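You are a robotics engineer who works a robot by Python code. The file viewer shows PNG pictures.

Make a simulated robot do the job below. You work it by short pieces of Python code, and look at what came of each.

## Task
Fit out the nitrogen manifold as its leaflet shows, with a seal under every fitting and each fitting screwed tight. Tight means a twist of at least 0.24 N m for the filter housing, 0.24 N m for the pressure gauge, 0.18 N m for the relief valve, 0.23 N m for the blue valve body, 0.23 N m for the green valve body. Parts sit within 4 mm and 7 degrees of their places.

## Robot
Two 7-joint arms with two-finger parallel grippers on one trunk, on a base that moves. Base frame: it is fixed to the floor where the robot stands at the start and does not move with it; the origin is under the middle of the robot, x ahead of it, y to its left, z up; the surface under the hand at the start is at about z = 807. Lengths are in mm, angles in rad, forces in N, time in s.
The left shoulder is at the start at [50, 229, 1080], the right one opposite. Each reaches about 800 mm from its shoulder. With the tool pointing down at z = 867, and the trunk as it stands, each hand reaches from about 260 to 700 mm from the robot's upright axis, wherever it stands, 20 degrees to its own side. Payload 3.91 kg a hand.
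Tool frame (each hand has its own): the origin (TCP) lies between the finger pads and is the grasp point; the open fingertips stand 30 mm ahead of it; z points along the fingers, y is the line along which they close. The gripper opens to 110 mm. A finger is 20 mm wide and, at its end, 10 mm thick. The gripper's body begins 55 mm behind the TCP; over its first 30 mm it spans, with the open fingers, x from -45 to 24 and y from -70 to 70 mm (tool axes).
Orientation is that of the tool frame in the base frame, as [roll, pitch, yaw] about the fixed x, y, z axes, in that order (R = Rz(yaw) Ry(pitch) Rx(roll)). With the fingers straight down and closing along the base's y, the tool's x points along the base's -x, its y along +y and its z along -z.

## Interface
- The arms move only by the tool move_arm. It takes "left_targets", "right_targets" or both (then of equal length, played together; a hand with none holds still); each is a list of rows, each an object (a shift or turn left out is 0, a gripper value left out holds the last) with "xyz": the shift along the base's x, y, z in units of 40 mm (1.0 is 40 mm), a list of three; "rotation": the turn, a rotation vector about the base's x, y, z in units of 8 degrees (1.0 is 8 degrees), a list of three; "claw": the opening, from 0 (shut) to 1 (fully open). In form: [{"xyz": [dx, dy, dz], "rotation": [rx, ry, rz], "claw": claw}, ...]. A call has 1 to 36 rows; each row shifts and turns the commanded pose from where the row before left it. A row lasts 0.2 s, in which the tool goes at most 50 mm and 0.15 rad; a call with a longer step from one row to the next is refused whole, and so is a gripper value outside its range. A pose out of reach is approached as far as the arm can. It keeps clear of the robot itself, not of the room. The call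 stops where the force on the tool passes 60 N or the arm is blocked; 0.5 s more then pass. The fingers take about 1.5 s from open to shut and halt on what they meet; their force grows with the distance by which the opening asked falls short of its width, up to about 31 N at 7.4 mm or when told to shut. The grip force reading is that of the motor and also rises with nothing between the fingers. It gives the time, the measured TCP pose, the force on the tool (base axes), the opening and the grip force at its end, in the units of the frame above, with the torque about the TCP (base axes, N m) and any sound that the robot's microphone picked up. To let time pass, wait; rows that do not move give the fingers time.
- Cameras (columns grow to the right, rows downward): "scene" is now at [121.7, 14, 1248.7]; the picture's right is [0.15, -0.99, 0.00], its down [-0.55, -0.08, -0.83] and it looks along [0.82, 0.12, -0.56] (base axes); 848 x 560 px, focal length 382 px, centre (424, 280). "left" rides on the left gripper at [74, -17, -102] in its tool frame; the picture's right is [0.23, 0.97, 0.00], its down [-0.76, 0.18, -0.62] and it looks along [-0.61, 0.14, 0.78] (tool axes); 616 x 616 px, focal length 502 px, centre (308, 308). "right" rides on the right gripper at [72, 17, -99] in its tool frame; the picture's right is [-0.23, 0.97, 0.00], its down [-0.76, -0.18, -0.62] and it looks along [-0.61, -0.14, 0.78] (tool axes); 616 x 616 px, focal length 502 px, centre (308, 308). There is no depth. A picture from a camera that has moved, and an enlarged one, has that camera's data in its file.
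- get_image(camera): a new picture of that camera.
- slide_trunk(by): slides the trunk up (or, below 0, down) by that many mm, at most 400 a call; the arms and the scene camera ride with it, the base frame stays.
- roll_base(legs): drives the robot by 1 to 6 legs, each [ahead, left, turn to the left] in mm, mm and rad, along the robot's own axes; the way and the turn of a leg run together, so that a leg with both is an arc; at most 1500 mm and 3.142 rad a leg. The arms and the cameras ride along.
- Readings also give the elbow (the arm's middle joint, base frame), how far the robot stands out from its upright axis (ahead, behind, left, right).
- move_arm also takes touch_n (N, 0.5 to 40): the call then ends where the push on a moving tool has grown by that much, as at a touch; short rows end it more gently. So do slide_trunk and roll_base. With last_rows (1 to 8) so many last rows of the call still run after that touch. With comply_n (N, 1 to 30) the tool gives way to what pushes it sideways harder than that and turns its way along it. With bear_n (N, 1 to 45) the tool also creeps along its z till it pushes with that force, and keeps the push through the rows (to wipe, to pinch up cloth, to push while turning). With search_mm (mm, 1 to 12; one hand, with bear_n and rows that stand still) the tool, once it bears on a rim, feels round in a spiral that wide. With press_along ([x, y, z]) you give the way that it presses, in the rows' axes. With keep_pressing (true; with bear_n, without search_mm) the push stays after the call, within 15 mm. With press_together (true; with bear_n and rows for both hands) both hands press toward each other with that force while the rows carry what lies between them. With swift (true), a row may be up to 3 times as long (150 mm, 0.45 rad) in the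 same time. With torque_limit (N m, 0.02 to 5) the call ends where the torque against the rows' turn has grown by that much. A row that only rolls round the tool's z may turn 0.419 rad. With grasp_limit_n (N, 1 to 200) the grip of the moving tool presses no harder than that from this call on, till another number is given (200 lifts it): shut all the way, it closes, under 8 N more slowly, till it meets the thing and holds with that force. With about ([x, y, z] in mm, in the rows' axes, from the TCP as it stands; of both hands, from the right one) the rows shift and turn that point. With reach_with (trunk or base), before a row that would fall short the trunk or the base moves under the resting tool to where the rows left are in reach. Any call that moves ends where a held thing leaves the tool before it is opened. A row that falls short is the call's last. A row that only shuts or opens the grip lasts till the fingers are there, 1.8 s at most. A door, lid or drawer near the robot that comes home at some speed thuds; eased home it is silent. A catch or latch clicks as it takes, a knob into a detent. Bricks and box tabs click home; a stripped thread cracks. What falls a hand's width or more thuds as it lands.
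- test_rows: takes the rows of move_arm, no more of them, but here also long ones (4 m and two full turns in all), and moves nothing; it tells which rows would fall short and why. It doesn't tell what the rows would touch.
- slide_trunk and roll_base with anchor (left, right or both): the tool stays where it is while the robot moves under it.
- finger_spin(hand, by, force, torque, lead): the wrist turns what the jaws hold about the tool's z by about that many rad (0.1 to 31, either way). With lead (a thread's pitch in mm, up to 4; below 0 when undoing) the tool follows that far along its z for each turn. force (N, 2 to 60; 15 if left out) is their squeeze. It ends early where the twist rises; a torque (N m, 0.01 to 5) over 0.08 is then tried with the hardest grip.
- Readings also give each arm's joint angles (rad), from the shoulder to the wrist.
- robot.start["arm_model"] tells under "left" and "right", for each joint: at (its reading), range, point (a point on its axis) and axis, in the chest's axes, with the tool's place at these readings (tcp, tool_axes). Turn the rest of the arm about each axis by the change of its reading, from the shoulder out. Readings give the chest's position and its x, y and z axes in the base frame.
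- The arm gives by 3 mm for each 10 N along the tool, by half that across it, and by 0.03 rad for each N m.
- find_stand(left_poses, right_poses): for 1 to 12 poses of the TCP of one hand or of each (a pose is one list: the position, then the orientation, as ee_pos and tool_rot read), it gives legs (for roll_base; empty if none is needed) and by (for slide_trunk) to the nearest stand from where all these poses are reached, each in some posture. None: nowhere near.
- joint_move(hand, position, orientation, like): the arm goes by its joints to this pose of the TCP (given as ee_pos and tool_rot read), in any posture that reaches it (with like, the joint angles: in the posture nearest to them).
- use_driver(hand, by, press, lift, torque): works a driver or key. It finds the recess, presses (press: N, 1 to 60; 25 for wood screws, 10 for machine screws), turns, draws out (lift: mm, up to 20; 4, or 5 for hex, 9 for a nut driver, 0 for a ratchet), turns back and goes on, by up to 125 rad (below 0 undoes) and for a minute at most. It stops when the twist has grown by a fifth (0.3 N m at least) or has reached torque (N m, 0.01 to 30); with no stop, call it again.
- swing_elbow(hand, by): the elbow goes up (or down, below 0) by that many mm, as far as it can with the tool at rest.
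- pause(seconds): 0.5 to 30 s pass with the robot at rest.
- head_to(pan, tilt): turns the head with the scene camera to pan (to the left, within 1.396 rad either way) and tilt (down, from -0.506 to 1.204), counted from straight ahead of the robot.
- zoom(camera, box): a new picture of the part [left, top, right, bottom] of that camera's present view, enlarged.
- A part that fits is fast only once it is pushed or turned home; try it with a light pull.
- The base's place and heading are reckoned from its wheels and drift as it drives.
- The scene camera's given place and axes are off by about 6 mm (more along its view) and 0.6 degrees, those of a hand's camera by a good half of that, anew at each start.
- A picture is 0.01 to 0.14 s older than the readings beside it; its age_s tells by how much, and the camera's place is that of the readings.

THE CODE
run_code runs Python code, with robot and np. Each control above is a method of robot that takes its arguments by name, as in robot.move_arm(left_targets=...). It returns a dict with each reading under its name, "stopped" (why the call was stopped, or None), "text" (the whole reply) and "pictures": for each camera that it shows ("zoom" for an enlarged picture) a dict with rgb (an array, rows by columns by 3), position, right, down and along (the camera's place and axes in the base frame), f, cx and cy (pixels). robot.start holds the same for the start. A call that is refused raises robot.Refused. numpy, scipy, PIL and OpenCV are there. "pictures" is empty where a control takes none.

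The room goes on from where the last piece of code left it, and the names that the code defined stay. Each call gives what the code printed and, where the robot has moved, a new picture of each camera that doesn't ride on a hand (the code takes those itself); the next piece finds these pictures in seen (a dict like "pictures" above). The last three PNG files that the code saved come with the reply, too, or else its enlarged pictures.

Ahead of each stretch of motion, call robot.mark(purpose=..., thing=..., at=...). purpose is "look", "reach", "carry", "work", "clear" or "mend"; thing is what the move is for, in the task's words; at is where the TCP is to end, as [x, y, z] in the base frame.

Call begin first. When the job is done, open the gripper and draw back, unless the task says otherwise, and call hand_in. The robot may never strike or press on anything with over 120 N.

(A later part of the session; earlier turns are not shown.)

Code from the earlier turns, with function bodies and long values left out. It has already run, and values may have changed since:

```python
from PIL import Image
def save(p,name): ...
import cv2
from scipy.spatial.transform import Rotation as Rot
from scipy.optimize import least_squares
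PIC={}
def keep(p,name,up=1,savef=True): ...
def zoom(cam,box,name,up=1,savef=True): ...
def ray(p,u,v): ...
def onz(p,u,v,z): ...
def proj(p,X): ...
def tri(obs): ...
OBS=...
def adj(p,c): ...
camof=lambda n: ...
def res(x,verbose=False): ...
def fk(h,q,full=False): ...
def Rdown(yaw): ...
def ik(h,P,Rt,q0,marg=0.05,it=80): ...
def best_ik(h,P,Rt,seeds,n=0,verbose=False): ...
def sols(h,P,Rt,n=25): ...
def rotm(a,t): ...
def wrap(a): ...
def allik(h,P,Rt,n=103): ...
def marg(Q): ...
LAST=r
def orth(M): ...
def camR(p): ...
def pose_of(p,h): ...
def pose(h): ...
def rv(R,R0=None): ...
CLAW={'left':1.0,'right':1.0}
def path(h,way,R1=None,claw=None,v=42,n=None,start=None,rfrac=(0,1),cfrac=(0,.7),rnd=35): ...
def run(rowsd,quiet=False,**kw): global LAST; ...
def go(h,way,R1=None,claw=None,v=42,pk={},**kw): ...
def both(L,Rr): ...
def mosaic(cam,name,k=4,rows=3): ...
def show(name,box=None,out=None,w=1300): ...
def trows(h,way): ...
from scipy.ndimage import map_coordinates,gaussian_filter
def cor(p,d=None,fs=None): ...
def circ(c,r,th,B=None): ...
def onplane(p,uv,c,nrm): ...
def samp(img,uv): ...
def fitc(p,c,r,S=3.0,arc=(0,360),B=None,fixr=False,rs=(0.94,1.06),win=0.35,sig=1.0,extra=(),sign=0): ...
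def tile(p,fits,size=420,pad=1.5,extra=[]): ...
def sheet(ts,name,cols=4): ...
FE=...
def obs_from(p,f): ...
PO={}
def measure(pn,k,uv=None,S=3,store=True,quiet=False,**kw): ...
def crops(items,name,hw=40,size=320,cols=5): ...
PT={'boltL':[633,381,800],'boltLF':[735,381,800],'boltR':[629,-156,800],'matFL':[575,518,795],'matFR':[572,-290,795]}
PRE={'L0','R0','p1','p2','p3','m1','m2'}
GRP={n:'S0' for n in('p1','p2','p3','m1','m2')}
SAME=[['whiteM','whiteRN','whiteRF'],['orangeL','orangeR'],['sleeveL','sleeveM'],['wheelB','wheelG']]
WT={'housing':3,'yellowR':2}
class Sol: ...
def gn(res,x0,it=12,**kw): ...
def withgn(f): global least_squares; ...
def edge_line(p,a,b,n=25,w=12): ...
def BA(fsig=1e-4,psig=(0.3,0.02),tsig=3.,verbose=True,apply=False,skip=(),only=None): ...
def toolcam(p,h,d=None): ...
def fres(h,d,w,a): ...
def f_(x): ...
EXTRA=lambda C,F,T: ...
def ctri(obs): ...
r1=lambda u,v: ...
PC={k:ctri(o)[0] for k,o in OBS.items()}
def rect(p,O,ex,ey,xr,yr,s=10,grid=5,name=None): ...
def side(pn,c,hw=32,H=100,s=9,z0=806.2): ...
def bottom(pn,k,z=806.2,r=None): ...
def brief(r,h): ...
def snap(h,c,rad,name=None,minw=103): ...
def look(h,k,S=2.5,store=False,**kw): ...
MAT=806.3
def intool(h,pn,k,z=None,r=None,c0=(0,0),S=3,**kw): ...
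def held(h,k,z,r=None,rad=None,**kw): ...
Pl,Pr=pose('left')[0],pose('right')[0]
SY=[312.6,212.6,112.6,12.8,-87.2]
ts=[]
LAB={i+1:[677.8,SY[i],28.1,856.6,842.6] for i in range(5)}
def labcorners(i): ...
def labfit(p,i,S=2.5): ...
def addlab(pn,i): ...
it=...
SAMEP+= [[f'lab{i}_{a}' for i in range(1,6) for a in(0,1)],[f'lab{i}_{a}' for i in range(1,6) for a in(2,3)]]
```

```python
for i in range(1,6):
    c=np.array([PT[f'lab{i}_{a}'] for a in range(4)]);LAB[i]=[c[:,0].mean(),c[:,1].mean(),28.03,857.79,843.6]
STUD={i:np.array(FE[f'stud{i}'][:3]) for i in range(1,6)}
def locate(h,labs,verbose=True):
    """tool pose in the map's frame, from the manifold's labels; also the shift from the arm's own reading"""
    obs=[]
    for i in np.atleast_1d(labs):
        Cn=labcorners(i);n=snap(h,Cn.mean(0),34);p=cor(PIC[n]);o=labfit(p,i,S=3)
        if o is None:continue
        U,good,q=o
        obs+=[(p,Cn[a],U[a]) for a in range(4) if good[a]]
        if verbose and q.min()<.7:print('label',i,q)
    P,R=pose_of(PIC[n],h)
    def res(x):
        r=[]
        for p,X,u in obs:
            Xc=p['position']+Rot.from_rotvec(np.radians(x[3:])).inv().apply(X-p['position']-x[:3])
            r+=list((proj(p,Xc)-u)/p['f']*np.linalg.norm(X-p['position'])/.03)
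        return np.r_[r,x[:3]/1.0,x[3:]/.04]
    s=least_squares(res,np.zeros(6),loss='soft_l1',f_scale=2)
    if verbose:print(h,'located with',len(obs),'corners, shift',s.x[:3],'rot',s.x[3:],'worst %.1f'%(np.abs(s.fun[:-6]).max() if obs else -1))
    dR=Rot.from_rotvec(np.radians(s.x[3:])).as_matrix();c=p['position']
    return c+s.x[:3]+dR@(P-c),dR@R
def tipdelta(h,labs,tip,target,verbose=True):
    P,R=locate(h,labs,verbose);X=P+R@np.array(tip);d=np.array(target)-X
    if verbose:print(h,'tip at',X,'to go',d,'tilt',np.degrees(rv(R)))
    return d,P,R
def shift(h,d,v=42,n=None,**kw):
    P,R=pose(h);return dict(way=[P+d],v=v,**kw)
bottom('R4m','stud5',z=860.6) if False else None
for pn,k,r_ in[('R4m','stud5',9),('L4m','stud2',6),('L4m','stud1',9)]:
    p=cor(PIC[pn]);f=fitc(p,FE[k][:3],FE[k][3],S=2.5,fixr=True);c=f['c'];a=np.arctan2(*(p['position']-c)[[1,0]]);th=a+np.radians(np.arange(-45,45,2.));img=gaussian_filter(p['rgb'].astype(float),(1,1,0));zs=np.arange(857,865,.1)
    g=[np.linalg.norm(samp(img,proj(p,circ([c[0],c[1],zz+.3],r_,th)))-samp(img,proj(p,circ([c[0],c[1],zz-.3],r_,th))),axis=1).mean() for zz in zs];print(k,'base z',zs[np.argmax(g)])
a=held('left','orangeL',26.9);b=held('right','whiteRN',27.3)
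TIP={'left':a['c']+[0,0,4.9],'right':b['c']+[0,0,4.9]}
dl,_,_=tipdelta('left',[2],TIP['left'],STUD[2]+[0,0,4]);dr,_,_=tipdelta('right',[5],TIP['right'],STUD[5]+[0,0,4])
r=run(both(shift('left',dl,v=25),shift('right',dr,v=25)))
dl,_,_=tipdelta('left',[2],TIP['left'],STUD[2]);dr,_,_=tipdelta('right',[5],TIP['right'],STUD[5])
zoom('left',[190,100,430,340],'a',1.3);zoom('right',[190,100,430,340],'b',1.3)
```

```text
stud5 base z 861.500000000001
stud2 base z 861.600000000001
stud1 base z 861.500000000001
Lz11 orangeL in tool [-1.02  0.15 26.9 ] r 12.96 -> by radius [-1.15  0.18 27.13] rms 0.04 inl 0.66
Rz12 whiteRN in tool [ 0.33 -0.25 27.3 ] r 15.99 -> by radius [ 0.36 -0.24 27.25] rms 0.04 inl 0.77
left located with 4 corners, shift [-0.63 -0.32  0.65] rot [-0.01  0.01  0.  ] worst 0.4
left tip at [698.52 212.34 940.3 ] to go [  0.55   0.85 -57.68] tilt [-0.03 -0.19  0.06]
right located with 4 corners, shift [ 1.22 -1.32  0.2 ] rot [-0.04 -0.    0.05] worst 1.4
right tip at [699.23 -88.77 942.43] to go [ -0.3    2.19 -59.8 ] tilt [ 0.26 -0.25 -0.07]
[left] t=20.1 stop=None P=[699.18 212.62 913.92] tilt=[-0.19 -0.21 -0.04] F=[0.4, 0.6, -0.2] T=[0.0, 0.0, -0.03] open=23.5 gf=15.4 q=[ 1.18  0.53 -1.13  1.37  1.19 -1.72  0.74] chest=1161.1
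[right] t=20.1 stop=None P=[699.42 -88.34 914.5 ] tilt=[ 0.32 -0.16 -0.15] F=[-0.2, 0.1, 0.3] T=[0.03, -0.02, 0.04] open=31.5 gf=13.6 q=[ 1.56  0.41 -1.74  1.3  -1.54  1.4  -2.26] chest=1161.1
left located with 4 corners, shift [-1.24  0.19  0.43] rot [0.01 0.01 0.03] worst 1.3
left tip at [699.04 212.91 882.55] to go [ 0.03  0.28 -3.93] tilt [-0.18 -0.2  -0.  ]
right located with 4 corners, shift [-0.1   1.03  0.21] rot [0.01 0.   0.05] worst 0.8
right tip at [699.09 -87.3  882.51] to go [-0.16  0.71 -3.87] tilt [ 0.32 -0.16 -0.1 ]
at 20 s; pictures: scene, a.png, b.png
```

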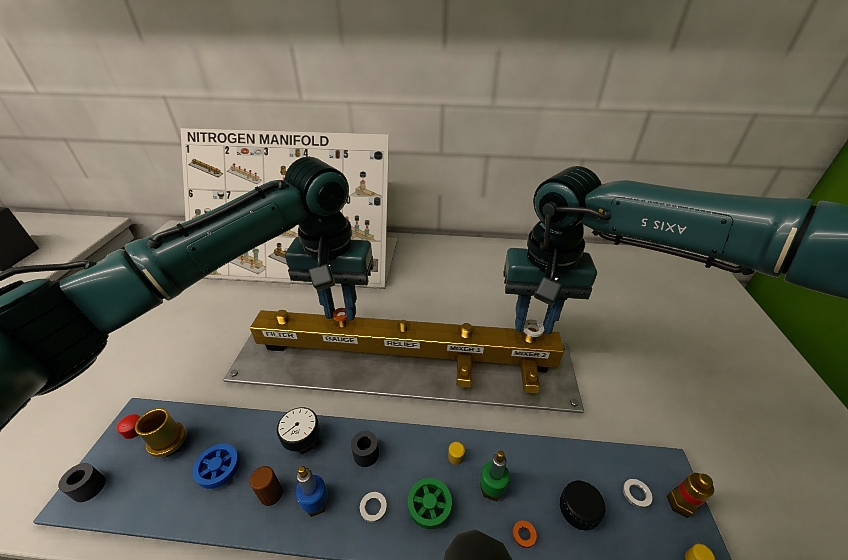

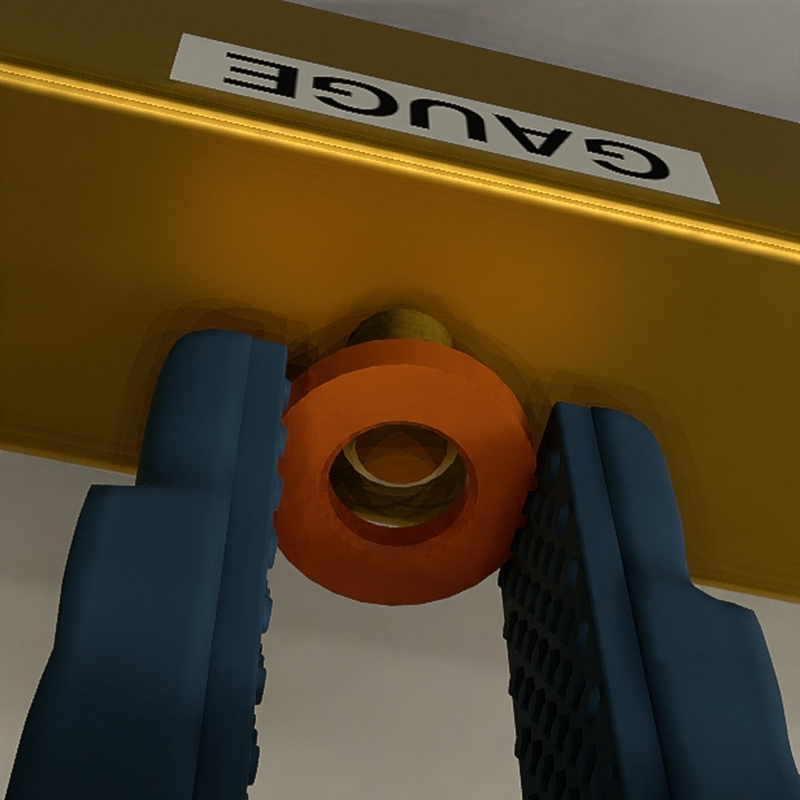

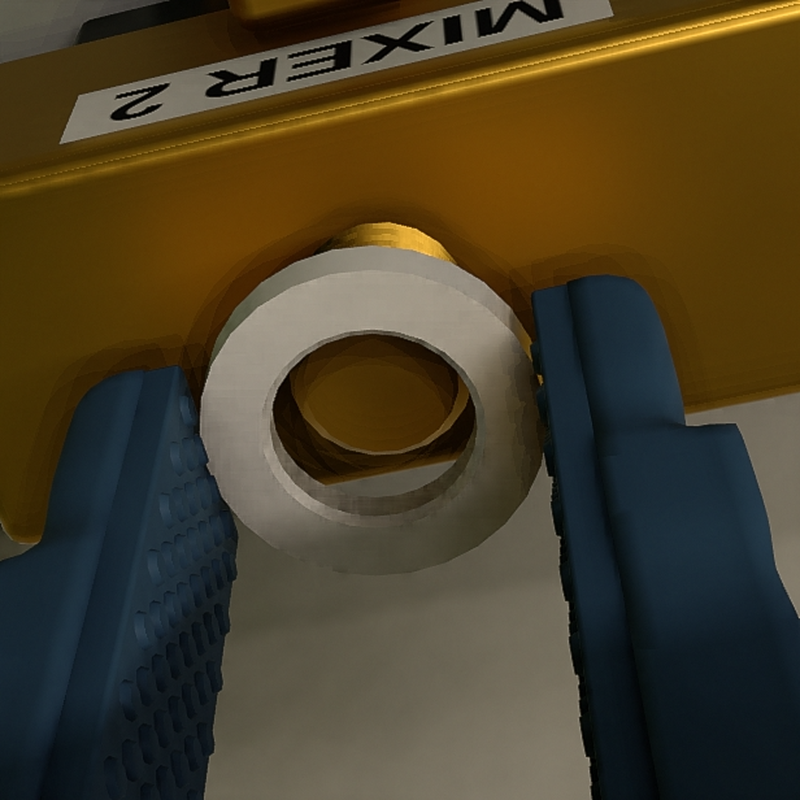

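```python
TOP=861.55
def insert_rows(d,depth,step=3.0,first=2):
    """take out the sideways error while still above, then go straight down; d: to the mouth, depth: beyond it"""
    tot=-d[2]+depth;rows=[]
    z1=max(0,min(-d[2]-1.0,3.0))
    for k in range(first):rows.append({'xyz':[d[0]/first/40,d[1]/first/40,-z1/first/40]})
    rest=tot-z1;n=max(2,int(np.ceil(rest/step))+1);w=np.ones(n);w[-1]=.4;w[0]=.7;w=w/w.sum()
    return rows+[{'xyz':[0,0,-rest*k/40]} for k in w]
robot.mark(purpose='carry',thing='seals down over the GAUGE and MIXER 2 studs',at=[698.5,213,894.2])
L_=insert_rows(dl,878.62-TOP-.7,3.5);R_=insert_rows(dr,878.62-TOP-.7,3.5);print(len(L_),len(R_))
r=run({'left':L_,'right':R_},touch_n=5)
a=held('left','orangeL',26.9);b=held('right','whiteRN',27.3);sheet([a['tile'],b['tile']],'a')
dl,_,_=tipdelta('left',[2],TIP['left'],[*STUD[2][:2],TOP]);dr,_,_=tipdelta('right',[5],TIP['right'],[*STUD[5][:2],TOP])
```

```text
8 8
[left] t=21.8 stop=stopped in row 6 (right hand): the force on the tool changed by as much as was asked; the commanded pose now lies on the row's line, as far along as the tool got P=[697.28 213.56 907.68] tilt=[-0.11 -0.16  0.04] F=[0.4, 0.9, -0.8] T=[0.01, -0.03, -0.02] open=23.5 gf=15.2 q=[ 1.17  0.53 -1.13  1.37  1.18 -1.71  0.74] chest=1161.1
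   > stopped in row 6 (right hand): the force on the tool changed by as much as was asked; the commanded pose now lies on the row's line, as far along as the tool got
[right] t=21.8 stop=stopped in row 6 (right hand): the force on the tool changed by as much as was asked; the commanded pose now lies on the row's line, as far along as the tool got P=[698.44 -86.38 907.46] tilt=[ 0.04 -0.45 -0.12] F=[-0.6, -1.7, -0.4] T=[-0.1, 0.0, -0.02] open=31.5 gf=13.2 q=[ 1.55  0.4  -1.74  1.29 -1.55  1.39 -2.25] chest=1161.1
   > stopped in row 6 (right hand): the force on the tool changed by as much as was asked; the commanded pose now lies on the row's line, as far along as the tool got
Lz17 orangeL in tool [-1.02  0.16 26.9 ] r 12.97 -> by radius [-1.14  0.19 27.11] rms 0.04 inl 0.64
Rz18 whiteRN in tool [ 0.32 -0.27 27.3 ] r 16.04 -> by radius [ 0.58 -0.21 26.83] rms 0.04 inl 0.84
left located with 4 corners, shift [ 0.3  -0.9   0.21] rot [-0.    0.01 -0.03] worst 0.9
left tip at [698.66 212.7  876.07] to go [  0.41   0.49 -14.52] tilt [-0.11 -0.15  0.01]
right located with 4 corners, shift [0.78 0.7  0.52] rot [ 0.04  0.   -0.04] worst 1.3
right tip at [699.13 -85.87 875.76] to go [ -0.2   -0.71 -14.21] tilt [ 0.08 -0.45 -0.16]
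at 22 s; pictures: scene, a.png
```

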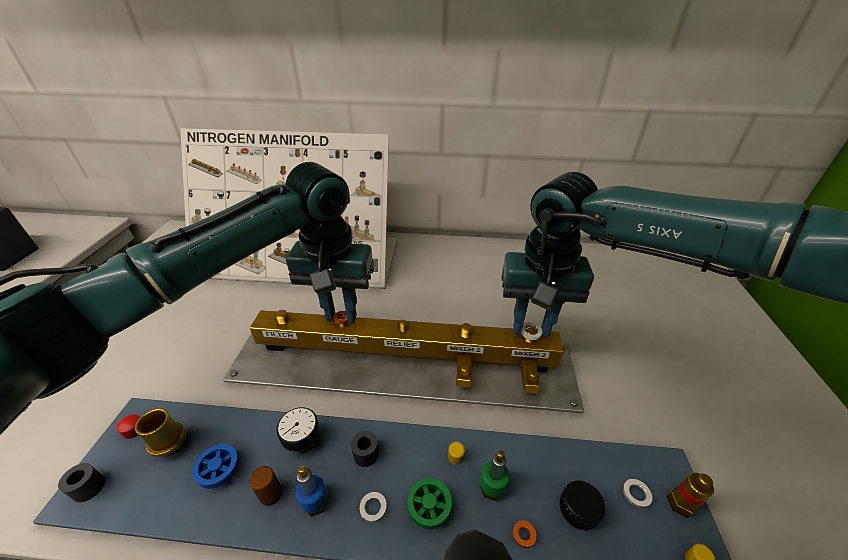

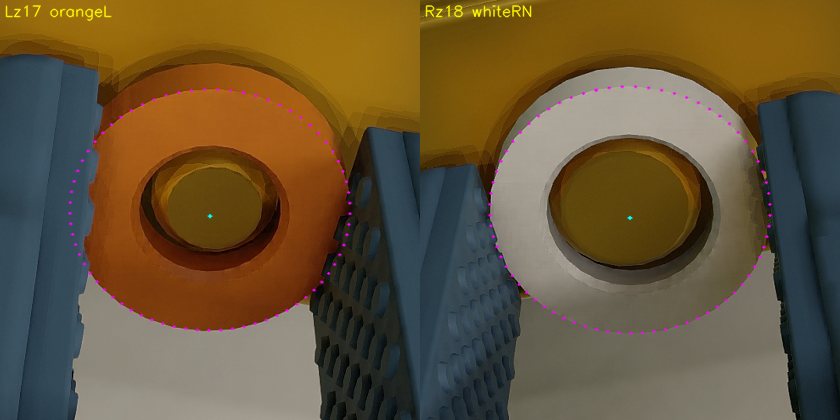

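```python
def down_rows(d,n=5,lat=1.0):
    w=np.ones(n);w[-1]=.35;w[0]=.7;w/=w.sum()
    return [{'xyz':[d[0]*lat/40*(i==0),d[1]*lat/40*(i==0),d[2]*k/40]} for i,k in enumerate(w)]
r=run({'left':down_rows(dl+[0,0,.5],lat=.6),'right':down_rows(dr+[0,0,.5],lat=.8)},touch_n=10)
a=held('left','orangeL',26.9);b=held('right','whiteRN',27.3);sheet([a['tile'],b['tile']],'a')
dl,_,_=tipdelta('left',[2],TIP['left'],[*STUD[2][:2],TOP]);dr,_,_=tipdelta('right',[5],TIP['right'],[*STUD[5][:2],TOP])
```

```text
[left] t=23.2 stop=None P=[699.05 213.72 892.3 ] tilt=[-0.02 -0.08 -0.03] F=[-2.0, -0.6, -1.0] T=[0.01, 0.04, -0.01] open=23.5 gf=15.3 q=[ 1.15  0.53 -1.14  1.35  1.17 -1.69  0.72] chest=1161.1
[right] t=23.2 stop=None P=[699.62 -86.32 895.56] tilt=[-0.02 -0.28 -0.22] F=[2.0, -1.2, 1.4] T=[0.0, -0.1, -0.02] open=31.5 gf=13.6 q=[ 1.52  0.39 -1.75  1.28 -1.56  1.37 -2.25] chest=1161.1
Lz21 orangeL in tool [-1.03  0.16 26.9 ] r 12.98 -> by radius [-1.07  0.17 26.96] rms 0.04 inl 0.62
Rz22 whiteRN in tool [ 0.32 -0.26 27.3 ] r 16.05 -> by radius [ 0.59 -0.19 26.81] rms 0.04 inl 0.81
left located with 4 corners, shift [-0.24 -0.63  0.82] rot [-0.02  0.01  0.01] worst 0.7
left tip at [699.85 213.2  861.3 ] to go [-0.78 -0.    0.25] tilt [-0.04 -0.07 -0.02]
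right located with 4 corners, shift [-0.77  0.41 -0.94] rot [-0.    0.01  0.03] worst 1.2
right tip at [698.67 -86.13 862.41] to go [ 0.26 -0.45 -0.86] tilt [-0.03 -0.28 -0.19]
at 23 s; pictures: scene, a.png
```

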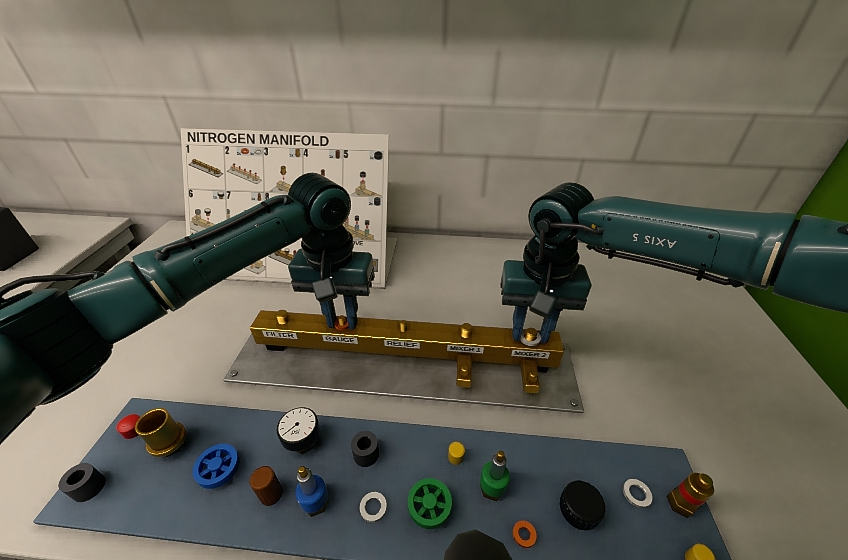

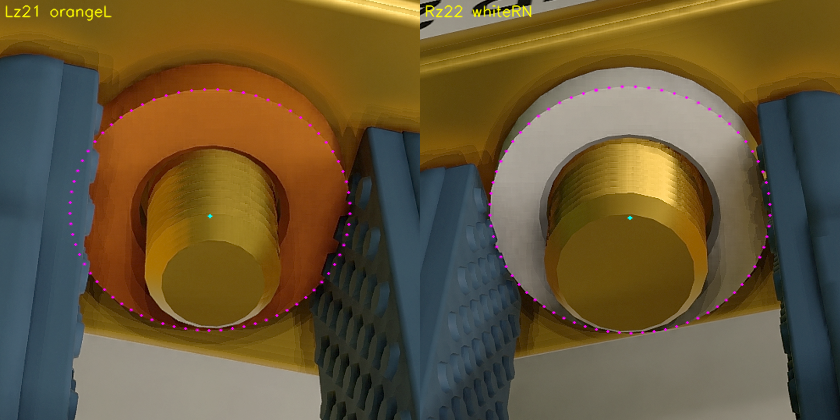

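```python
C_,G_,F_,T_=BA(psig=(0.7,0.04),tsig=6,verbose=False)
def mapcam(n):
    p=cor(PIC[n]);g=G_.get(GRP.get(n,n),np.zeros(6));R=Rot.from_rotvec(np.radians(g[3:])).as_matrix()@camR(p);pos=p['position']+g[:3]
    if n in PRE:
        Ro=rotm([0,0,1],np.radians(-0.04));pos=Ro@pos+[1.43,.63,0];R=Ro@R
    p['position']=pos;p['right'],p['down'],p['along']=R.T;return p
def mtri(obs): return tri([(mapcam(n),u,v) for n,u,v in obs])
s2=lambda u,v:('S2m',2*u,2*v+1100)
ex={'redcap':[('L2m',777*2,350*2),s2(252,294)],'element':[s2(523,401)],'gauge':[('L2m',19*2,241*2),s2(593.5,297)],'valveB':[s2(603,388)],'valveG':[('R2m',1094*2,171*2),s2(1002,357)],'yellowM':[('R2m',1153*2,192*2),s2(913,347)],'cap':[('R2m',684*2,146*2),s2(1168,452)],'relief':[('R2m',303*2,338*2),s2(1413,408)],'yellowR':[('R2m',288*2,91*2),('R3m',391*2,276*2)]}
for k,o in ex.items():
    X,e=mtri(OBS[k]+o);PC[k]=X;print(k,X,e)
def side(pn,c,hw=32,H=100,s=8,z0=MAT):
    p=mapcam(pn) if pn in G_ or pn in GRP else cor(PIC[pn]);d=np.array(c[:2])-p['position'][:2];d/=np.linalg.norm(d)
    return rect(p,[c[0],c[1],z0],[d[1],-d[0],0],[0,0,1],(-hw,hw),(-22,H),s=s)
Image.fromarray(np.hstack([side('p1',FE['housing'],28),side('p2',PC['gauge'],30),side('p2',PC['valveB'],22),side('p3',PC['relief'],22)])).save('a.png')
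Image.fromarray(np.hstack([side('p2',PC['element'],18,65),side('p3',PC['cap'],30,65),side('p1',PC['redcap'],17,65),side('p2',PC['yellowM'],14,65),side('p2',FE['wheelG'],30,65)])).save('b.png')
```

```text
chi obs 92.4 (n 1692) prior 39.4 odo [ 1.43  0.63 -0.04] step 0.0000
  left [-1.85 -0.64 -6.    0.19  0.19  0.29] f -0.0000+-0.0001 sd [0.18 0.21 0.12 0.08 0.06 0.03]
  right [  0.43   2.6  -10.48  -0.2    0.2   -0.38] f 0.0000+-0.0001 sd [0.2  0.23 0.13 0.08 0.06 0.04]
  scene [-1.22  7.15  8.62  0.08 -0.03 -0.21] f 0.0000+-0.0001 sd [0.73 0.84 0.64 0.07 0.06 0.04]
redcap [517.41 470.55 829.74] [1.03 1.32 1.03 0.36]
element [457.03 245.47 853.73] [0.34 1.28 1.13]
gauge [524.69 227.85 855.04] [0.25 0.28 0.34 0.1  0.28]
valveB [452.95 187.91 893.42] [0.68 0.56 0.87 0.26]
valveG [491.34 -25.82 894.27] [0.28 0.15 0.28 0.32]
yellowM [526.66  20.43 826.48] [0.77 0.37 1.16 0.77]
cap [ 476.89 -128.57  831.87] [0.98 0.59 0.68 0.74]
relief [ 496.25 -254.12  871.99] [0.22 1.18 0.95 0.23]
yellowR [ 437.05 -245.23  827.33] [0.68 1.63 0.15 1.12]
at 23 s; pictures: a.png, b.png
```

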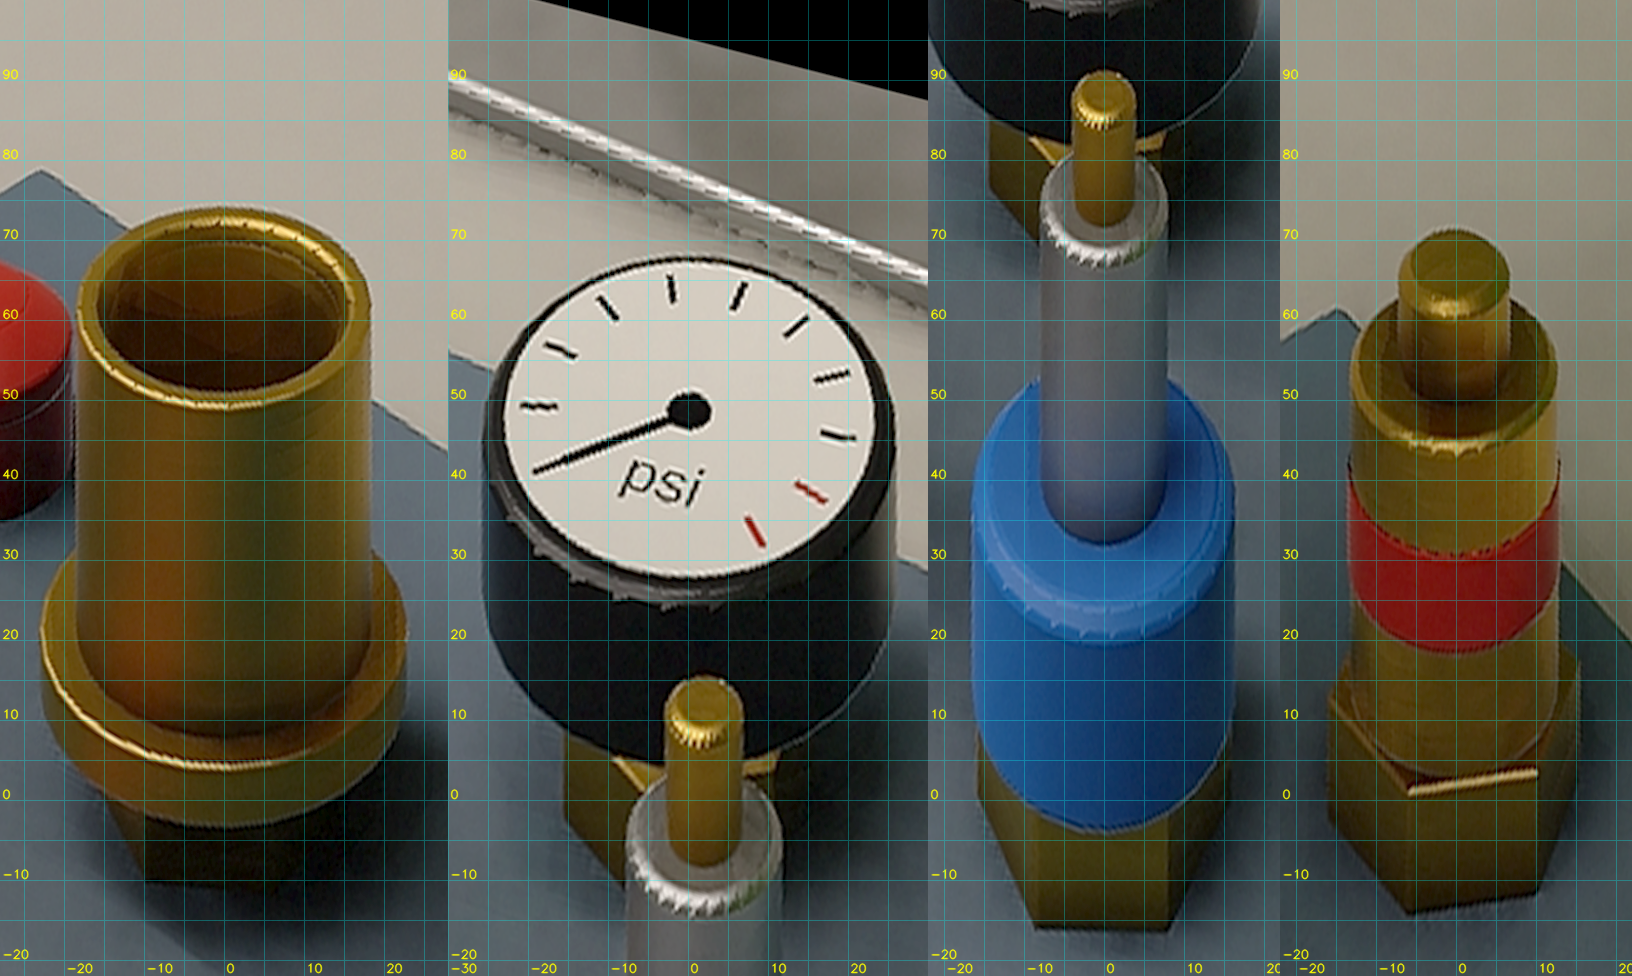

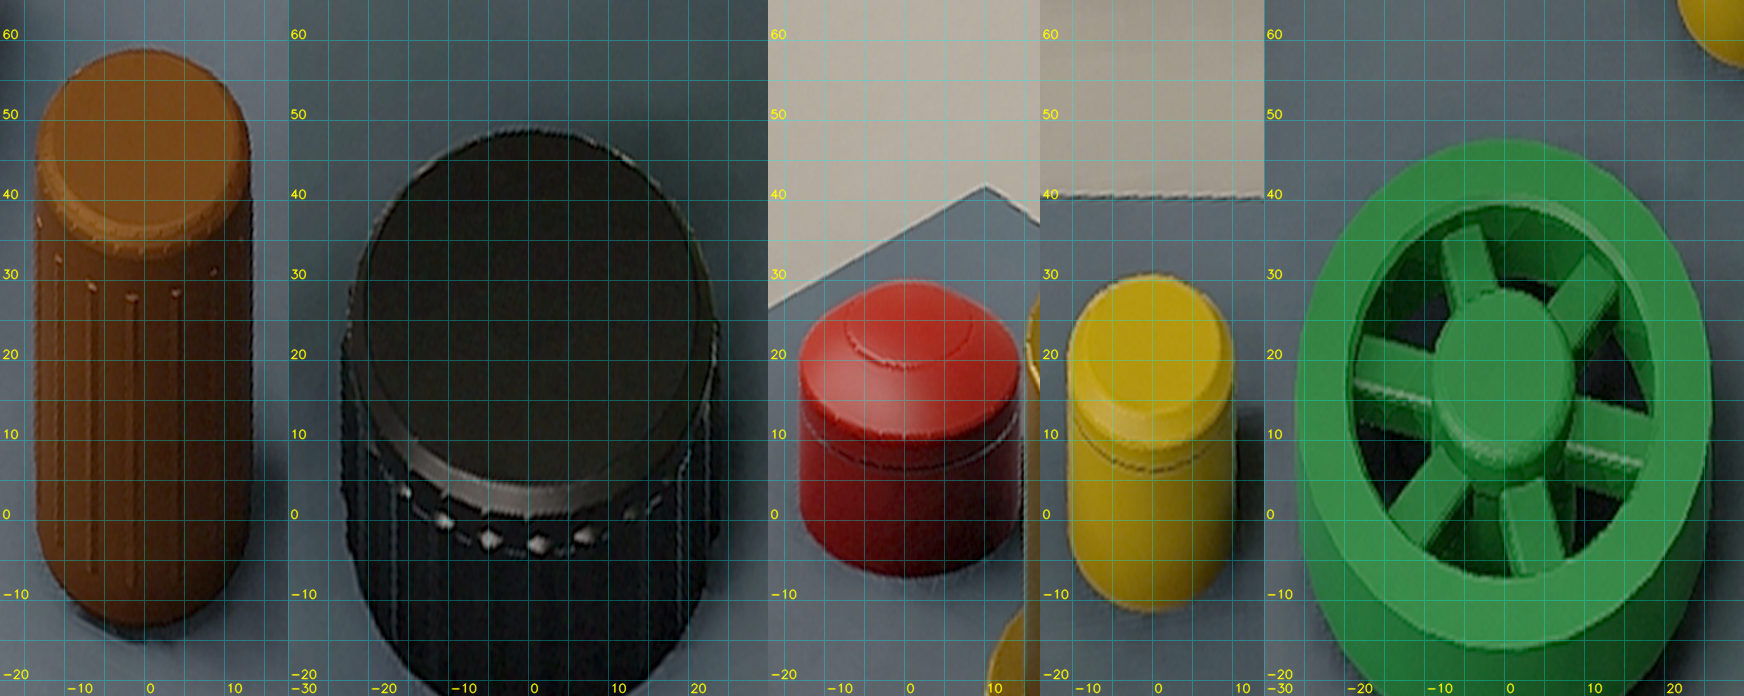

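```python
PROF={'housing':[(17,0,14),(23,14,21),(18.5,21,62)],'gauge':[(16,0,28),(26,28,48.5)],'valve':[(17,0,40),(8,40,76),(4,76,88)],'relief':[(16.2,0,16),(13,16,54),(7,54,66)],'element':[(13.5,0,48)],'cap':[(24,0,26)],'redcap':[(14,0,24)],'yellow':[(10.5,0,22)],'wheel':[(26,0,19)],'sleeve':[(17,0,30)],'white':[(16,0,5)],'orange':[(13,0,5)]}
kind=lambda k:[p for p in PROF if k.startswith(p)][0]
POS={k:np.array([*(FE[k][:2] if k in FE and k!='cap' else PC[k][:2]),MAT]) for k in['housing','gauge','valveB','valveG','relief','element','cap','redcap','yellowM','yellowR','wheelB','wheelG','sleeveL','sleeveM','whiteM','whiteRF','orangeR']}
POS['element'][:2]=[456.3,245.3]
POS['orangeL']=np.array([*STUD[2][:2],TOP]);POS['whiteRN']=np.array([*STUD[5][:2],TOP])
def cylpts(c,prof):
    out=[]
    for r,a,b in prof:
        th=np.linspace(0,2*np.pi,24,endpoint=False)
        for z in np.linspace(a,b,max(2,int((b-a)/5)+1)):out.append(circ(np.array(c)+[0,0,z],r,th))
        out.append(circ(np.array(c)+[0,0,b],r/2,th));out.append(np.array(c)[None]+[0,0,b])
    return np.vstack(out)
def gboxes(op,h):
    sy=-17 if h=='left' else 17;B=[((-45,24),(-70,70),(-85,-55)),((-50,50),(-70,70),(-190,-85)),((45,105),(sy-28,sy+28),(-135,-75))]
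    for s in(1,-1):
        for t,z in((10,(2,32)),(14.5,(-39,2)),(18,(-55,-39))):B.append(((-10.5,10.5) if t<18 else(-14,14),tuple(sorted((s*op/2,s*(op/2+t)))),z))
    return np.array(B,float)
def clear(h,P,R,op,skip=(),top=2):
    B=gboxes(op,h);out=[]
    for k,c in POS.items():
        if k in skip or np.linalg.norm(c[:2]-P[:2])>190:continue
        X=(cylpts(c,PROF[kind(k)])-P)@R;d=np.maximum(B[None,:,:,0]-X[:,None],X[:,None]-B[None,:,:,1])
        sd=np.linalg.norm(np.maximum(d,0),axis=2)+np.minimum(d.max(2),0);out.append((round(float(sd.min()),1),k))
    return sorted(out)[:top]
def scan(h,k,tipz,op,yaws=range(-60,61,15)):
    for y in yaws:
        R=Rdown(np.radians(y));P=POS[k]+[0,0,tipz+32]
        print(h,k,y,min([clear(h,P+[0,0,dz],R,op,(k,)) for dz in(0,10,25)]))
scan('left','whiteM',0,44);scan('right','whiteRF',0,44);scan('right','orangeR',0,38)
```

```text
left whiteM -60 [(12.7, 'sleeveM'), (25.5, 'wheelG')]
left whiteM -45 [(13.7, 'sleeveM'), (17.6, 'wheelG')]
left whiteM -30 [(8.8, 'valveB'), (11.9, 'wheelG')]
left whiteM -15 [(-1.0, 'valveB'), (8.6, 'wheelG')]
left whiteM 0 [(-1.0, 'valveB'), (9.3, 'wheelG')]
left whiteM 15 [(-1.0, 'valveB'), (8.9, 'wheelG')]
left whiteM 30 [(-1.0, 'valveB'), (8.4, 'wheelG')]
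left whiteM 45 [(-0.4, 'valveB'), (12.2, 'wheelG')]
left whiteM 60 [(11.2, 'valveB'), (19.0, 'wheelG')]
right whiteRF -60 [(13.6, 'relief'), (31.4, 'yellowR')]
right whiteRF -45 [(6.1, 'relief'), (30.3, 'yellowR')]
right whiteRF -30 [(0.8, 'relief'), (28.2, 'cap')]
right whiteRF -15 [(0.6, 'relief'), (21.4, 'cap')]
right whiteRF 0 [(0.7, 'relief'), (18.5, 'cap')]
right whiteRF 15 [(0.9, 'relief'), (19.3, 'cap')]
right whiteRF 30 [(5.9, 'relief'), (18.7, 'cap')]
right whiteRF 45 [(13.1, 'relief'), (19.4, 'cap')]
right whiteRF 60 [(20.0, 'relief'), (24.4, 'cap')]
right orangeR -60 [(-1.0, 'valveG'), (42.5, 'cap')]
right orangeR -45 [(-1.0, 'valveG'), (37.1, 'cap')]
right orangeR -30 [(-1.0, 'valveG'), (29.4, 'cap')]
right orangeR -15 [(-1.0, 'valveG'), (22.1, 'cap')]
right orangeR 0 [(-1.0, 'valveG'), (17.9, 'cap')]
right orangeR 15 [(5.9, 'valveG'), (17.7, 'cap')]
right orangeR 30 [(9.6, 'valveG'), (18.5, 'cap')]
right orangeR 45 [(9.2, 'valveG'), (17.4, 'cap')]
right orangeR 60 [(4.8, 'valveG'), (19.7, 'cap')]
at 23 s; pictures: none, as the robot has not moved
```

```python
def sim(h,rows,op=None,skip=(),start=None):
    P,R=pose(h) if start is None else start;op=CLAW[h]*110 if op is None else op;worst=(999,'')
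    for i,row in enumerate(rows):
        for _ in range(2):
            P=P+np.array(row.get('xyz',[0,0,0]))*20;R=Rot.from_rotvec(np.radians(np.array(row.get('rotation',[0,0,0]))*4)).as_matrix()@R
            if 'claw' in row and row['claw']>0:op=row['claw']*110
            c=clear(h,P,R,op,skip,1)
            if c and c[0][0]<worst[0]:worst=(*c[0],i)
    return worst
def check(rowsd,skip=(),op={}):
    ok=True
    for h,rows in rowsd.items():
        w=sim(h,rows,op.get(h),skip);print(h,'least clearance',w);ok&=w[0]>3
    t=robot.test_rows(**{h+'_targets':r for h,r in rowsd.items()})['text'];print(t)
    return ok and t.startswith('every row')
def yawR(d): return Rdown(np.radians(d))
robot.mark(purpose='clear',thing='seals on the GAUGE and MIXER 2 studs',at=[698.5,213,894])
r=run({'left':[{'claw':40/110}],'right':[{'claw':44/110}]},quiet=True)
Pl,Pr=pose('left')[0],pose('right')[0]
gl=POS['whiteM'][:2];gr=POS['whiteRF'][:2]
rows=both(dict(way=[[*Pl[:2],945],[*gl,945],[*gl,862]],R1=yawR(-45),claw=44,rfrac=(.15,.75)),dict(way=[[*Pr[:2],945],[*gr,945],[*gr,862]],R1=yawR(45),claw=44,rfrac=(.15,.75)))
if check(rows,skip=('orangeL','whiteRN','whiteM','whiteRF')):
    robot.mark(purpose='reach',thing='two white seals',at=[*map(float,gl),838])
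    r=run(rows)
    fl=look('left','whiteM');fr=look('right','whiteRF');sheet([fl['tile'],fr['tile']],'a')
```

```text
left least clearance (17.1, 'sleeveM', 10)
right least clearance (15.2, 'relief', 11)
every row is in reach
[left] t=26.6 stop=None P=[453.69 116.6  861.26] tilt=[ -0.03   0.19 -45.19] F=[-0.6, 0.0, -0.2] T=[-0.01, -0.02, -0.02] open=43.6 gf=0.0 q=[ 1.11  0.6  -1.52  2.22  1.14 -1.63  0.82] chest=1158.5
[right] t=26.6 stop=None P=[ 500.75 -204.14  864.4 ] tilt=[-0.04  0.08 45.13] F=[0.8, -0.9, 0.3] T=[0.01, -0.02, -0.03] open=43.9 gf=0.1 q=[ 1.49  1.06 -1.87  2.19 -1.82  1.3  -2.76] chest=1158.5
Lz25 whiteM [453.79 117.31 811.48] r 15.87 rms 0.03 inl 1.00 vs map [-0.95 -0.04]
Rz26 whiteRF [ 502.7  -203.14  811.46] r 16.07 rms 0.03 inl 0.98 vs map [0.27 0.82]
at 27 s; pictures: scene, a.png
```

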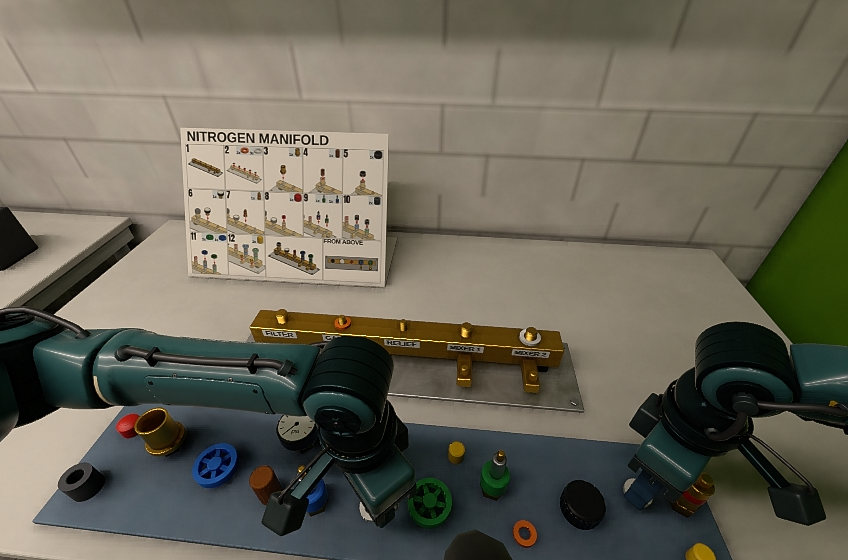

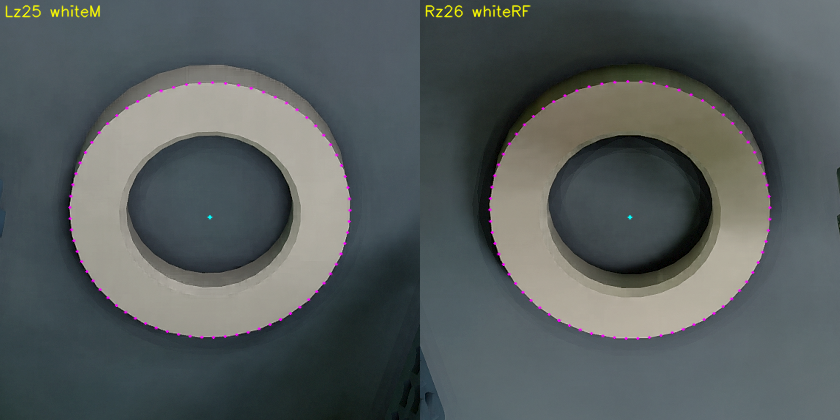

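```python
def aim(h,k,ztool,r=None,z=None,S=3,wr=.8,**kw):
    """world shift that puts the circle k at (0,0,ztool) in the tool; depth from its known radius and the arm's reading"""
    r=r or FE[k][3];P,R=pose(h);c=np.array(FE[k][:3],float);n=snap(h,c,r+S+4);p=cor(PIC[n]);f=fitc(p,c,r,S=S,**kw)
    s=1+wr*(r/f['r']-1);X=p['position']+(f['c']-p['position'])*s;d=X-(P+R@[0,0,ztool])
    print(n,k,'at',X,'r %.2f rms %.2f inl %.2f'%(f['r'],f['rms'],f['inl']),'to go',d);return d,(n+' '+k,tile(p,[f]))
def grip_rows(h,d,v=10,n=None):
    return path(h,[pose(h)[0]+d],v=v,n=n)+[{'xyz':[0,0,0]},{'claw':0.0},{'xyz':[0,0,0]}]
dl,t1=aim('left','whiteM',27.1,r=16);dr,t2=aim('right','whiteRF',27.6,r=16)
r=run({'left':grip_rows('left',dl,n=5),'right':grip_rows('right',dr,n=5)},grasp_limit_n=15)
a=held('left','whiteM',27.1);b=held('right','whiteRF',27.5);sheet([a['tile'],b['tile']],'a')
```

```text
Lz27 whiteM at [454.23 117.05 810.49] r 15.87 rms 0.03 inl 1.00 to go [  0.63   0.43 -23.67]
Rz28 whiteRF at [ 502.47 -203.28  811.99] r 16.07 rms 0.03 inl 0.97 to go [  1.75   0.89 -24.81]
[left] t=29.3 stop=None P=[455.37 116.81 838.13] tilt=[ -0.19   0.17 -45.11] F=[0.0, -0.4, -0.2] T=[0.0, -0.04, 0.02] open=30.0 gf=13.3 q=[ 1.07  0.61 -1.55  2.19  1.08 -1.59  0.79] chest=1158.5
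   > left_mean force: [0.0, 0.09, 0.18]
[right] t=29.3 stop=None P=[ 505.06 -201.8   837.83] tilt=[ 0.03  0.55 44.98] F=[0.6, 0.2, 0.9] T=[-0.02, -0.01, 0.01] open=31.0 gf=14.6 q=[ 1.44  1.02 -1.89  2.13 -1.87  1.25 -2.76] chest=1158.5
   > right_mean force: [-0.04, -0.47, 0.64]
Lz29 whiteM in tool [ 0.24  0.12 27.1 ] r 15.94 -> by radius [-0.02  0.19 27.54] rms 0.04 inl 0.81
Rz30 whiteRF in tool [ 2.37 -0.28 27.5 ] r 16.08 -> by radius [ 2.76 -0.17 26.77] rms 0.04 inl 0.88
at 29 s; pictures: scene, a.png
```

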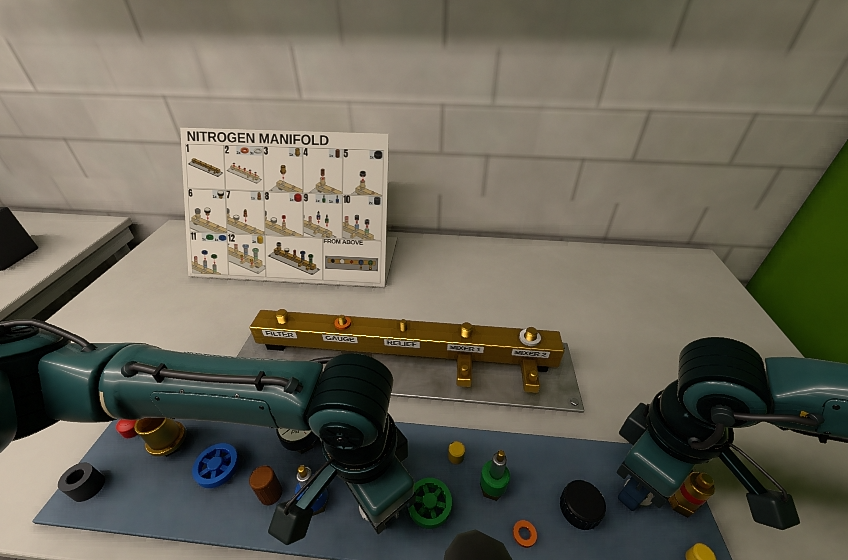

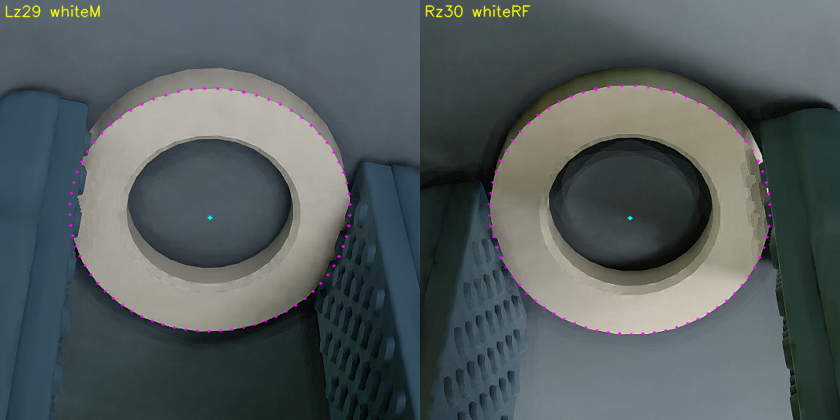

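```python
CMD={h:[pose(h)[0].copy(),None] for h in('left','right')}
CMD['left'][1]=yawR(-45);CMD['right'][1]=Rot.from_rotvec(np.radians([.1,.15,0])).as_matrix()@yawR(45);CMD['right'][0]-=[1.2,.8,0]
_path=path
def path(h,way,R1=None,claw=None,v=42,n=None,start=None,**k): return _path(h,way,R1,claw,v,n,tuple(CMD[h]) if start is None else start,**k)
def run(rowsd,quiet=False,free=True,**kw):
    global LAST
    r=robot.move_arm(**{h+'_targets':rows for h,rows in rowsd.items()},**kw);LAST=r
    for h,rows in rowsd.items():
        for row in rows:
            if 'claw' in row and not r['stopped']:CLAW[h]=row['claw']
            CMD[h][0]=CMD[h][0]+np.array(row.get('xyz',[0,0,0]))*40;CMD[h][1]=Rot.from_rotvec(np.radians(np.array(row.get('rotation',[0,0,0]))*8)).as_matrix()@CMD[h][1]
        P,R=pose(h);e=P-CMD[h][0];er=rv(R,CMD[h][1])
        if not quiet:brief(r,h);print('   off the commanded pose',e,np.degrees(er))
        if r['stopped'] or 'bear_n' in kw or 'comply_n' in kw:
            CMD[h][0]=np.where(np.abs(e)>2.5,P,CMD[h][0]);CMD[h][0][2]=P[2]
            if np.linalg.norm(er)>.015:CMD[h][1]=R
        elif free and np.abs(e).max()<4:
            CMD[h][0]=CMD[h][0]+.2*e;CMD[h][1]=Rot.from_rotvec(.15*er).as_matrix()@CMD[h][1]
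    return r
def resync(h): CMD[h]=list(pose(h))
def shift(h,d,v=42,**kw): return dict(way=[CMD[h][0]+d],v=v,**kw)
def grip_rows(h,d,v=10,n=None): return path(h,[CMD[h][0]+d],v=v,n=n)+[{'xyz':[0,0,0]},{'claw':0.0},{'xyz':[0,0,0]}]
TIP={'left':np.array([0.1,0.16,27.3+4.9]),'right':np.array([2.6,-.2,27.0+4.9])}
def over(h,X,R=None): return np.array(X)-(Rdown(0) if R is None else R)@TIP[h]
Pl,Pr=CMD['left'][0],CMD['right'][0];gl=over('left',STUD[1]+[0,0,16]);gr=over('right',STUD[4]+[0,0,16])
rows=both(dict(way=[[*Pl[:2],955],[*gl[:2],962],gl],R1=yawR(0),rfrac=(.22,.8),rnd=25),dict(way=[[*Pr[:2],955],[*gr[:2],962],gr],R1=yawR(0),rfrac=(.22,.8),rnd=25))
if check(rows,skip=('whiteM','whiteRF'),op={'left':32,'right':32}):
    robot.mark(purpose='carry',thing='white seals to the FILTER and MIXER 1 studs',at=[699,313,894])
    r=run(rows)
    a=held('left','whiteM',27.3);b=held('right','whiteRF',27.0,c0=(2.5,0));sheet([a['tile'],b['tile']],'a')
    TIP={'left':a['c']+[0,0,4.9],'right':b['c']+[0,0,4.9]}
    dl,_,_=tipdelta('left',[1],TIP['left'],STUD[1]);dr,_,_=tipdelta('right',[4],TIP['right'],STUD[4])
```

```text
left least clearance (18.7, 'sleeveM', 0)
right least clearance (16.8, 'relief', 0)
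every row is in reach
[left] t=32.4 stop=None P=[699.69 315.   926.6 ] tilt=[0.11 0.11 0.07] F=[-0.2, 0.9, 0.1] T=[-0.03, 0.02, 0.0] open=30.0 gf=13.9 q=[ 1.31  0.76 -1.28  1.36  1.36 -1.64  0.57] chest=1158.6
   off the commanded pose [ 0.53  2.04 -0.23] [0.11 0.11 0.07]
[right] t=32.4 stop=None P=[701.39  13.11 929.04] tilt=[ 0.02  0.12 -0.02] F=[0.0, -0.3, -0.1] T=[0.01, -0.02, 0.0] open=31.0 gf=14.3 q=[ 1.57  0.12 -1.72  1.08 -1.5   1.44 -2.18] chest=1158.6
   off the commanded pose [-0.23 -0.44  2.51] [ 0.02  0.12 -0.02]
Lz31 whiteM in tool [ 3.   -0.56 27.3 ] r 15.34 -> by radius [-0.24  0.25 33.06] rms 0.04 inl 0.47
Rz32 whiteRF in tool [ 2.63 -0.22 27.  ] r 16.00 -> by radius [ 2.65 -0.21 26.96] rms 0.04 inl 0.83
left located with 4 corners, shift [-0.33 -1.01  0.81] rot [-0.02  0.01 -0.03] worst 1.0
left tip at [696.29 313.4  895.19] to go [  2.77  -0.29 -16.56] tilt [0.09 0.12 0.05]
right located with 4 corners, shift [ 0.22  0.85 -1.37] rot [ 0.05  0.   -0.06] worst 1.0
right tip at [698.9   13.8  895.76] to go [  0.12  -0.45 -17.13] tilt [ 0.07  0.12 -0.08]
at 32 s; pictures: scene, a.png
```

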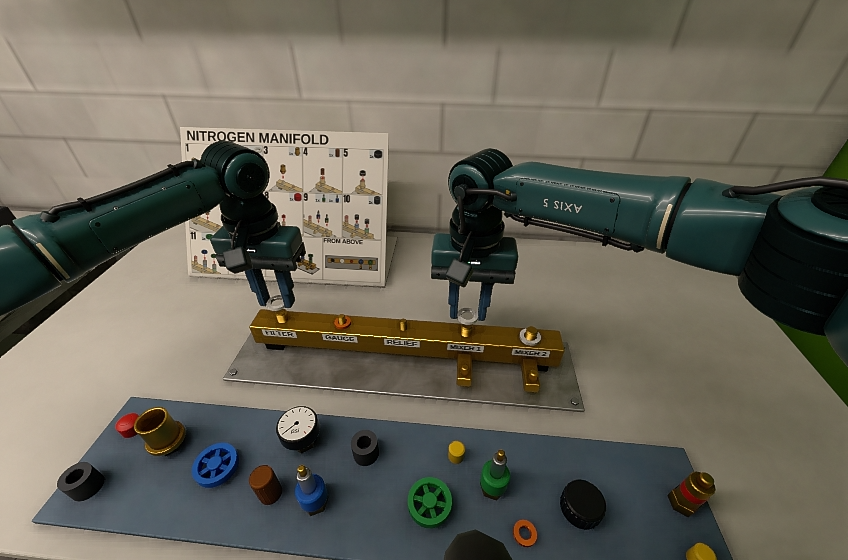

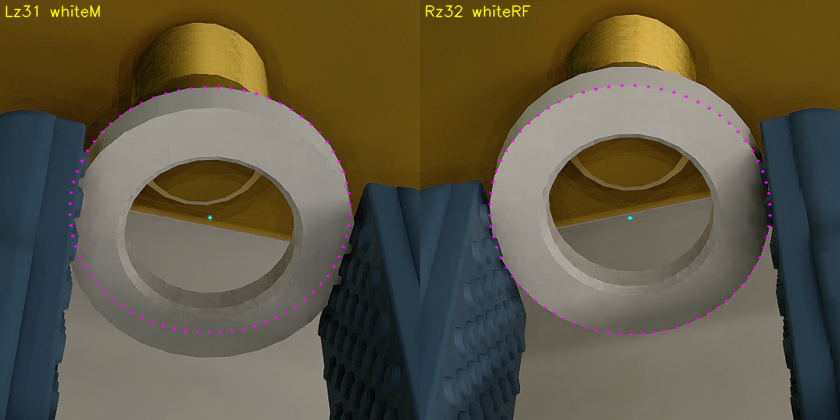

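```python
def insert_rows(d,depth,step=4.5,gain=.75,n1=3,n2=None):
    """d: shift to the mouth; the sideways error is taken out on the way down to it, then straight on by depth"""
    z1=max(0,-d[2]-2.0);rows=[{'xyz':[d[0]*gain/n1/40,d[1]*gain/n1/40,-z1/n1/40]} for k in range(n1)]
    rest=-d[2]+depth-z1;n=n2 or max(2,int(np.ceil(rest/step))+1);w=np.ones(n);w[-1]=.4;w[0]=.7;w=w/w.sum()
    return rows+[{'xyz':[0,0,-rest*k/40]} for k in w]
a=held('left','whiteM',27.3,S=.8,c0=(.1,.15));TIP['left']=a['c']+[0,0,5.0]
dl,_,_=tipdelta('left',[1],TIP['left'],STUD[1])
r=run({'left':insert_rows(dl,16.5,n2=5),'right':insert_rows(dr,16.5,n2=5)},touch_n=10)
a=held('left','whiteM',27.3,S=.8);b=held('right','whiteRF',27.0,c0=(2.6,0),S=.8);sheet([a['tile'],b['tile']],'a')
dl,_,_=tipdelta('left',[1],TIP['left'],[*STUD[1][:2],TOP]);dr,_,_=tipdelta('right',[4],TIP['right'],[*STUD[4][:2],TOP])
```

```text
Lz35 whiteM in tool [ 0.13  0.14 27.3 ] r 15.94 -> by radius [-0.13  0.21 27.75] rms 0.04 inl 0.72
left located with 4 corners, shift [-0.33 -1.01  0.81] rot [-0.02  0.01 -0.03] worst 1.0
left tip at [699.16 314.1  895.09] to go [ -0.09  -0.99 -16.46] tilt [0.09 0.12 0.04]
[left] t=34.5 stop=None P=[699.06 313.15 891.43] tilt=[-0.02  0.2  -0.08] F=[0.4, 0.4, 0.1] T=[-0.01, -0.04, -0.02] open=30.0 gf=13.9 q=[ 1.25  0.76 -1.29  1.35  1.33 -1.58  0.56] chest=1158.6
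   off the commanded pose [-0.13  0.53 -2.39] [-0.04  0.19 -0.09]
[right] t=34.5 stop=None P=[703.33  12.7  893.22] tilt=[-0.05  0.16 -0.02] F=[-0.6, -0.1, -0.1] T=[0.03, 0.0, -0.03] open=31.0 gf=14.6 q=[ 1.52  0.11 -1.75  1.05 -1.53  1.39 -2.2 ] chest=1158.6
   off the commanded pose [ 1.66 -0.43 -0.18] [-0.05  0.14 -0.01]
Lz37 whiteM in tool [ 0.1   0.14 27.3 ] r 15.96 -> by radius [-0.1   0.19 27.64] rms 0.04 inl 0.61
Rz38 whiteRF in tool [ 2.63 -0.21 27.  ] r 16.01 -> by radius [ 2.7  -0.19 26.86] rms 0.04 inl 0.86
label 1 [1. 0. 1. 1.]
left located with 2 corners, shift [0.05 0.54 0.67] rot [0.01 0.01 0.  ] worst 0.5
left tip at [698.85 313.84 859.8 ] to go [ 0.21 -0.72  1.75] tilt [-0.02  0.21 -0.08]
right located with 4 corners, shift [-0.79  0.64  0.6 ] rot [ 0.02  0.01 -0.04] worst 1.1
right tip at [699.79  13.09 861.92] to go [-0.76  0.27 -0.37] tilt [-0.03  0.16 -0.06]
at 34 s; pictures: scene, a.png
```

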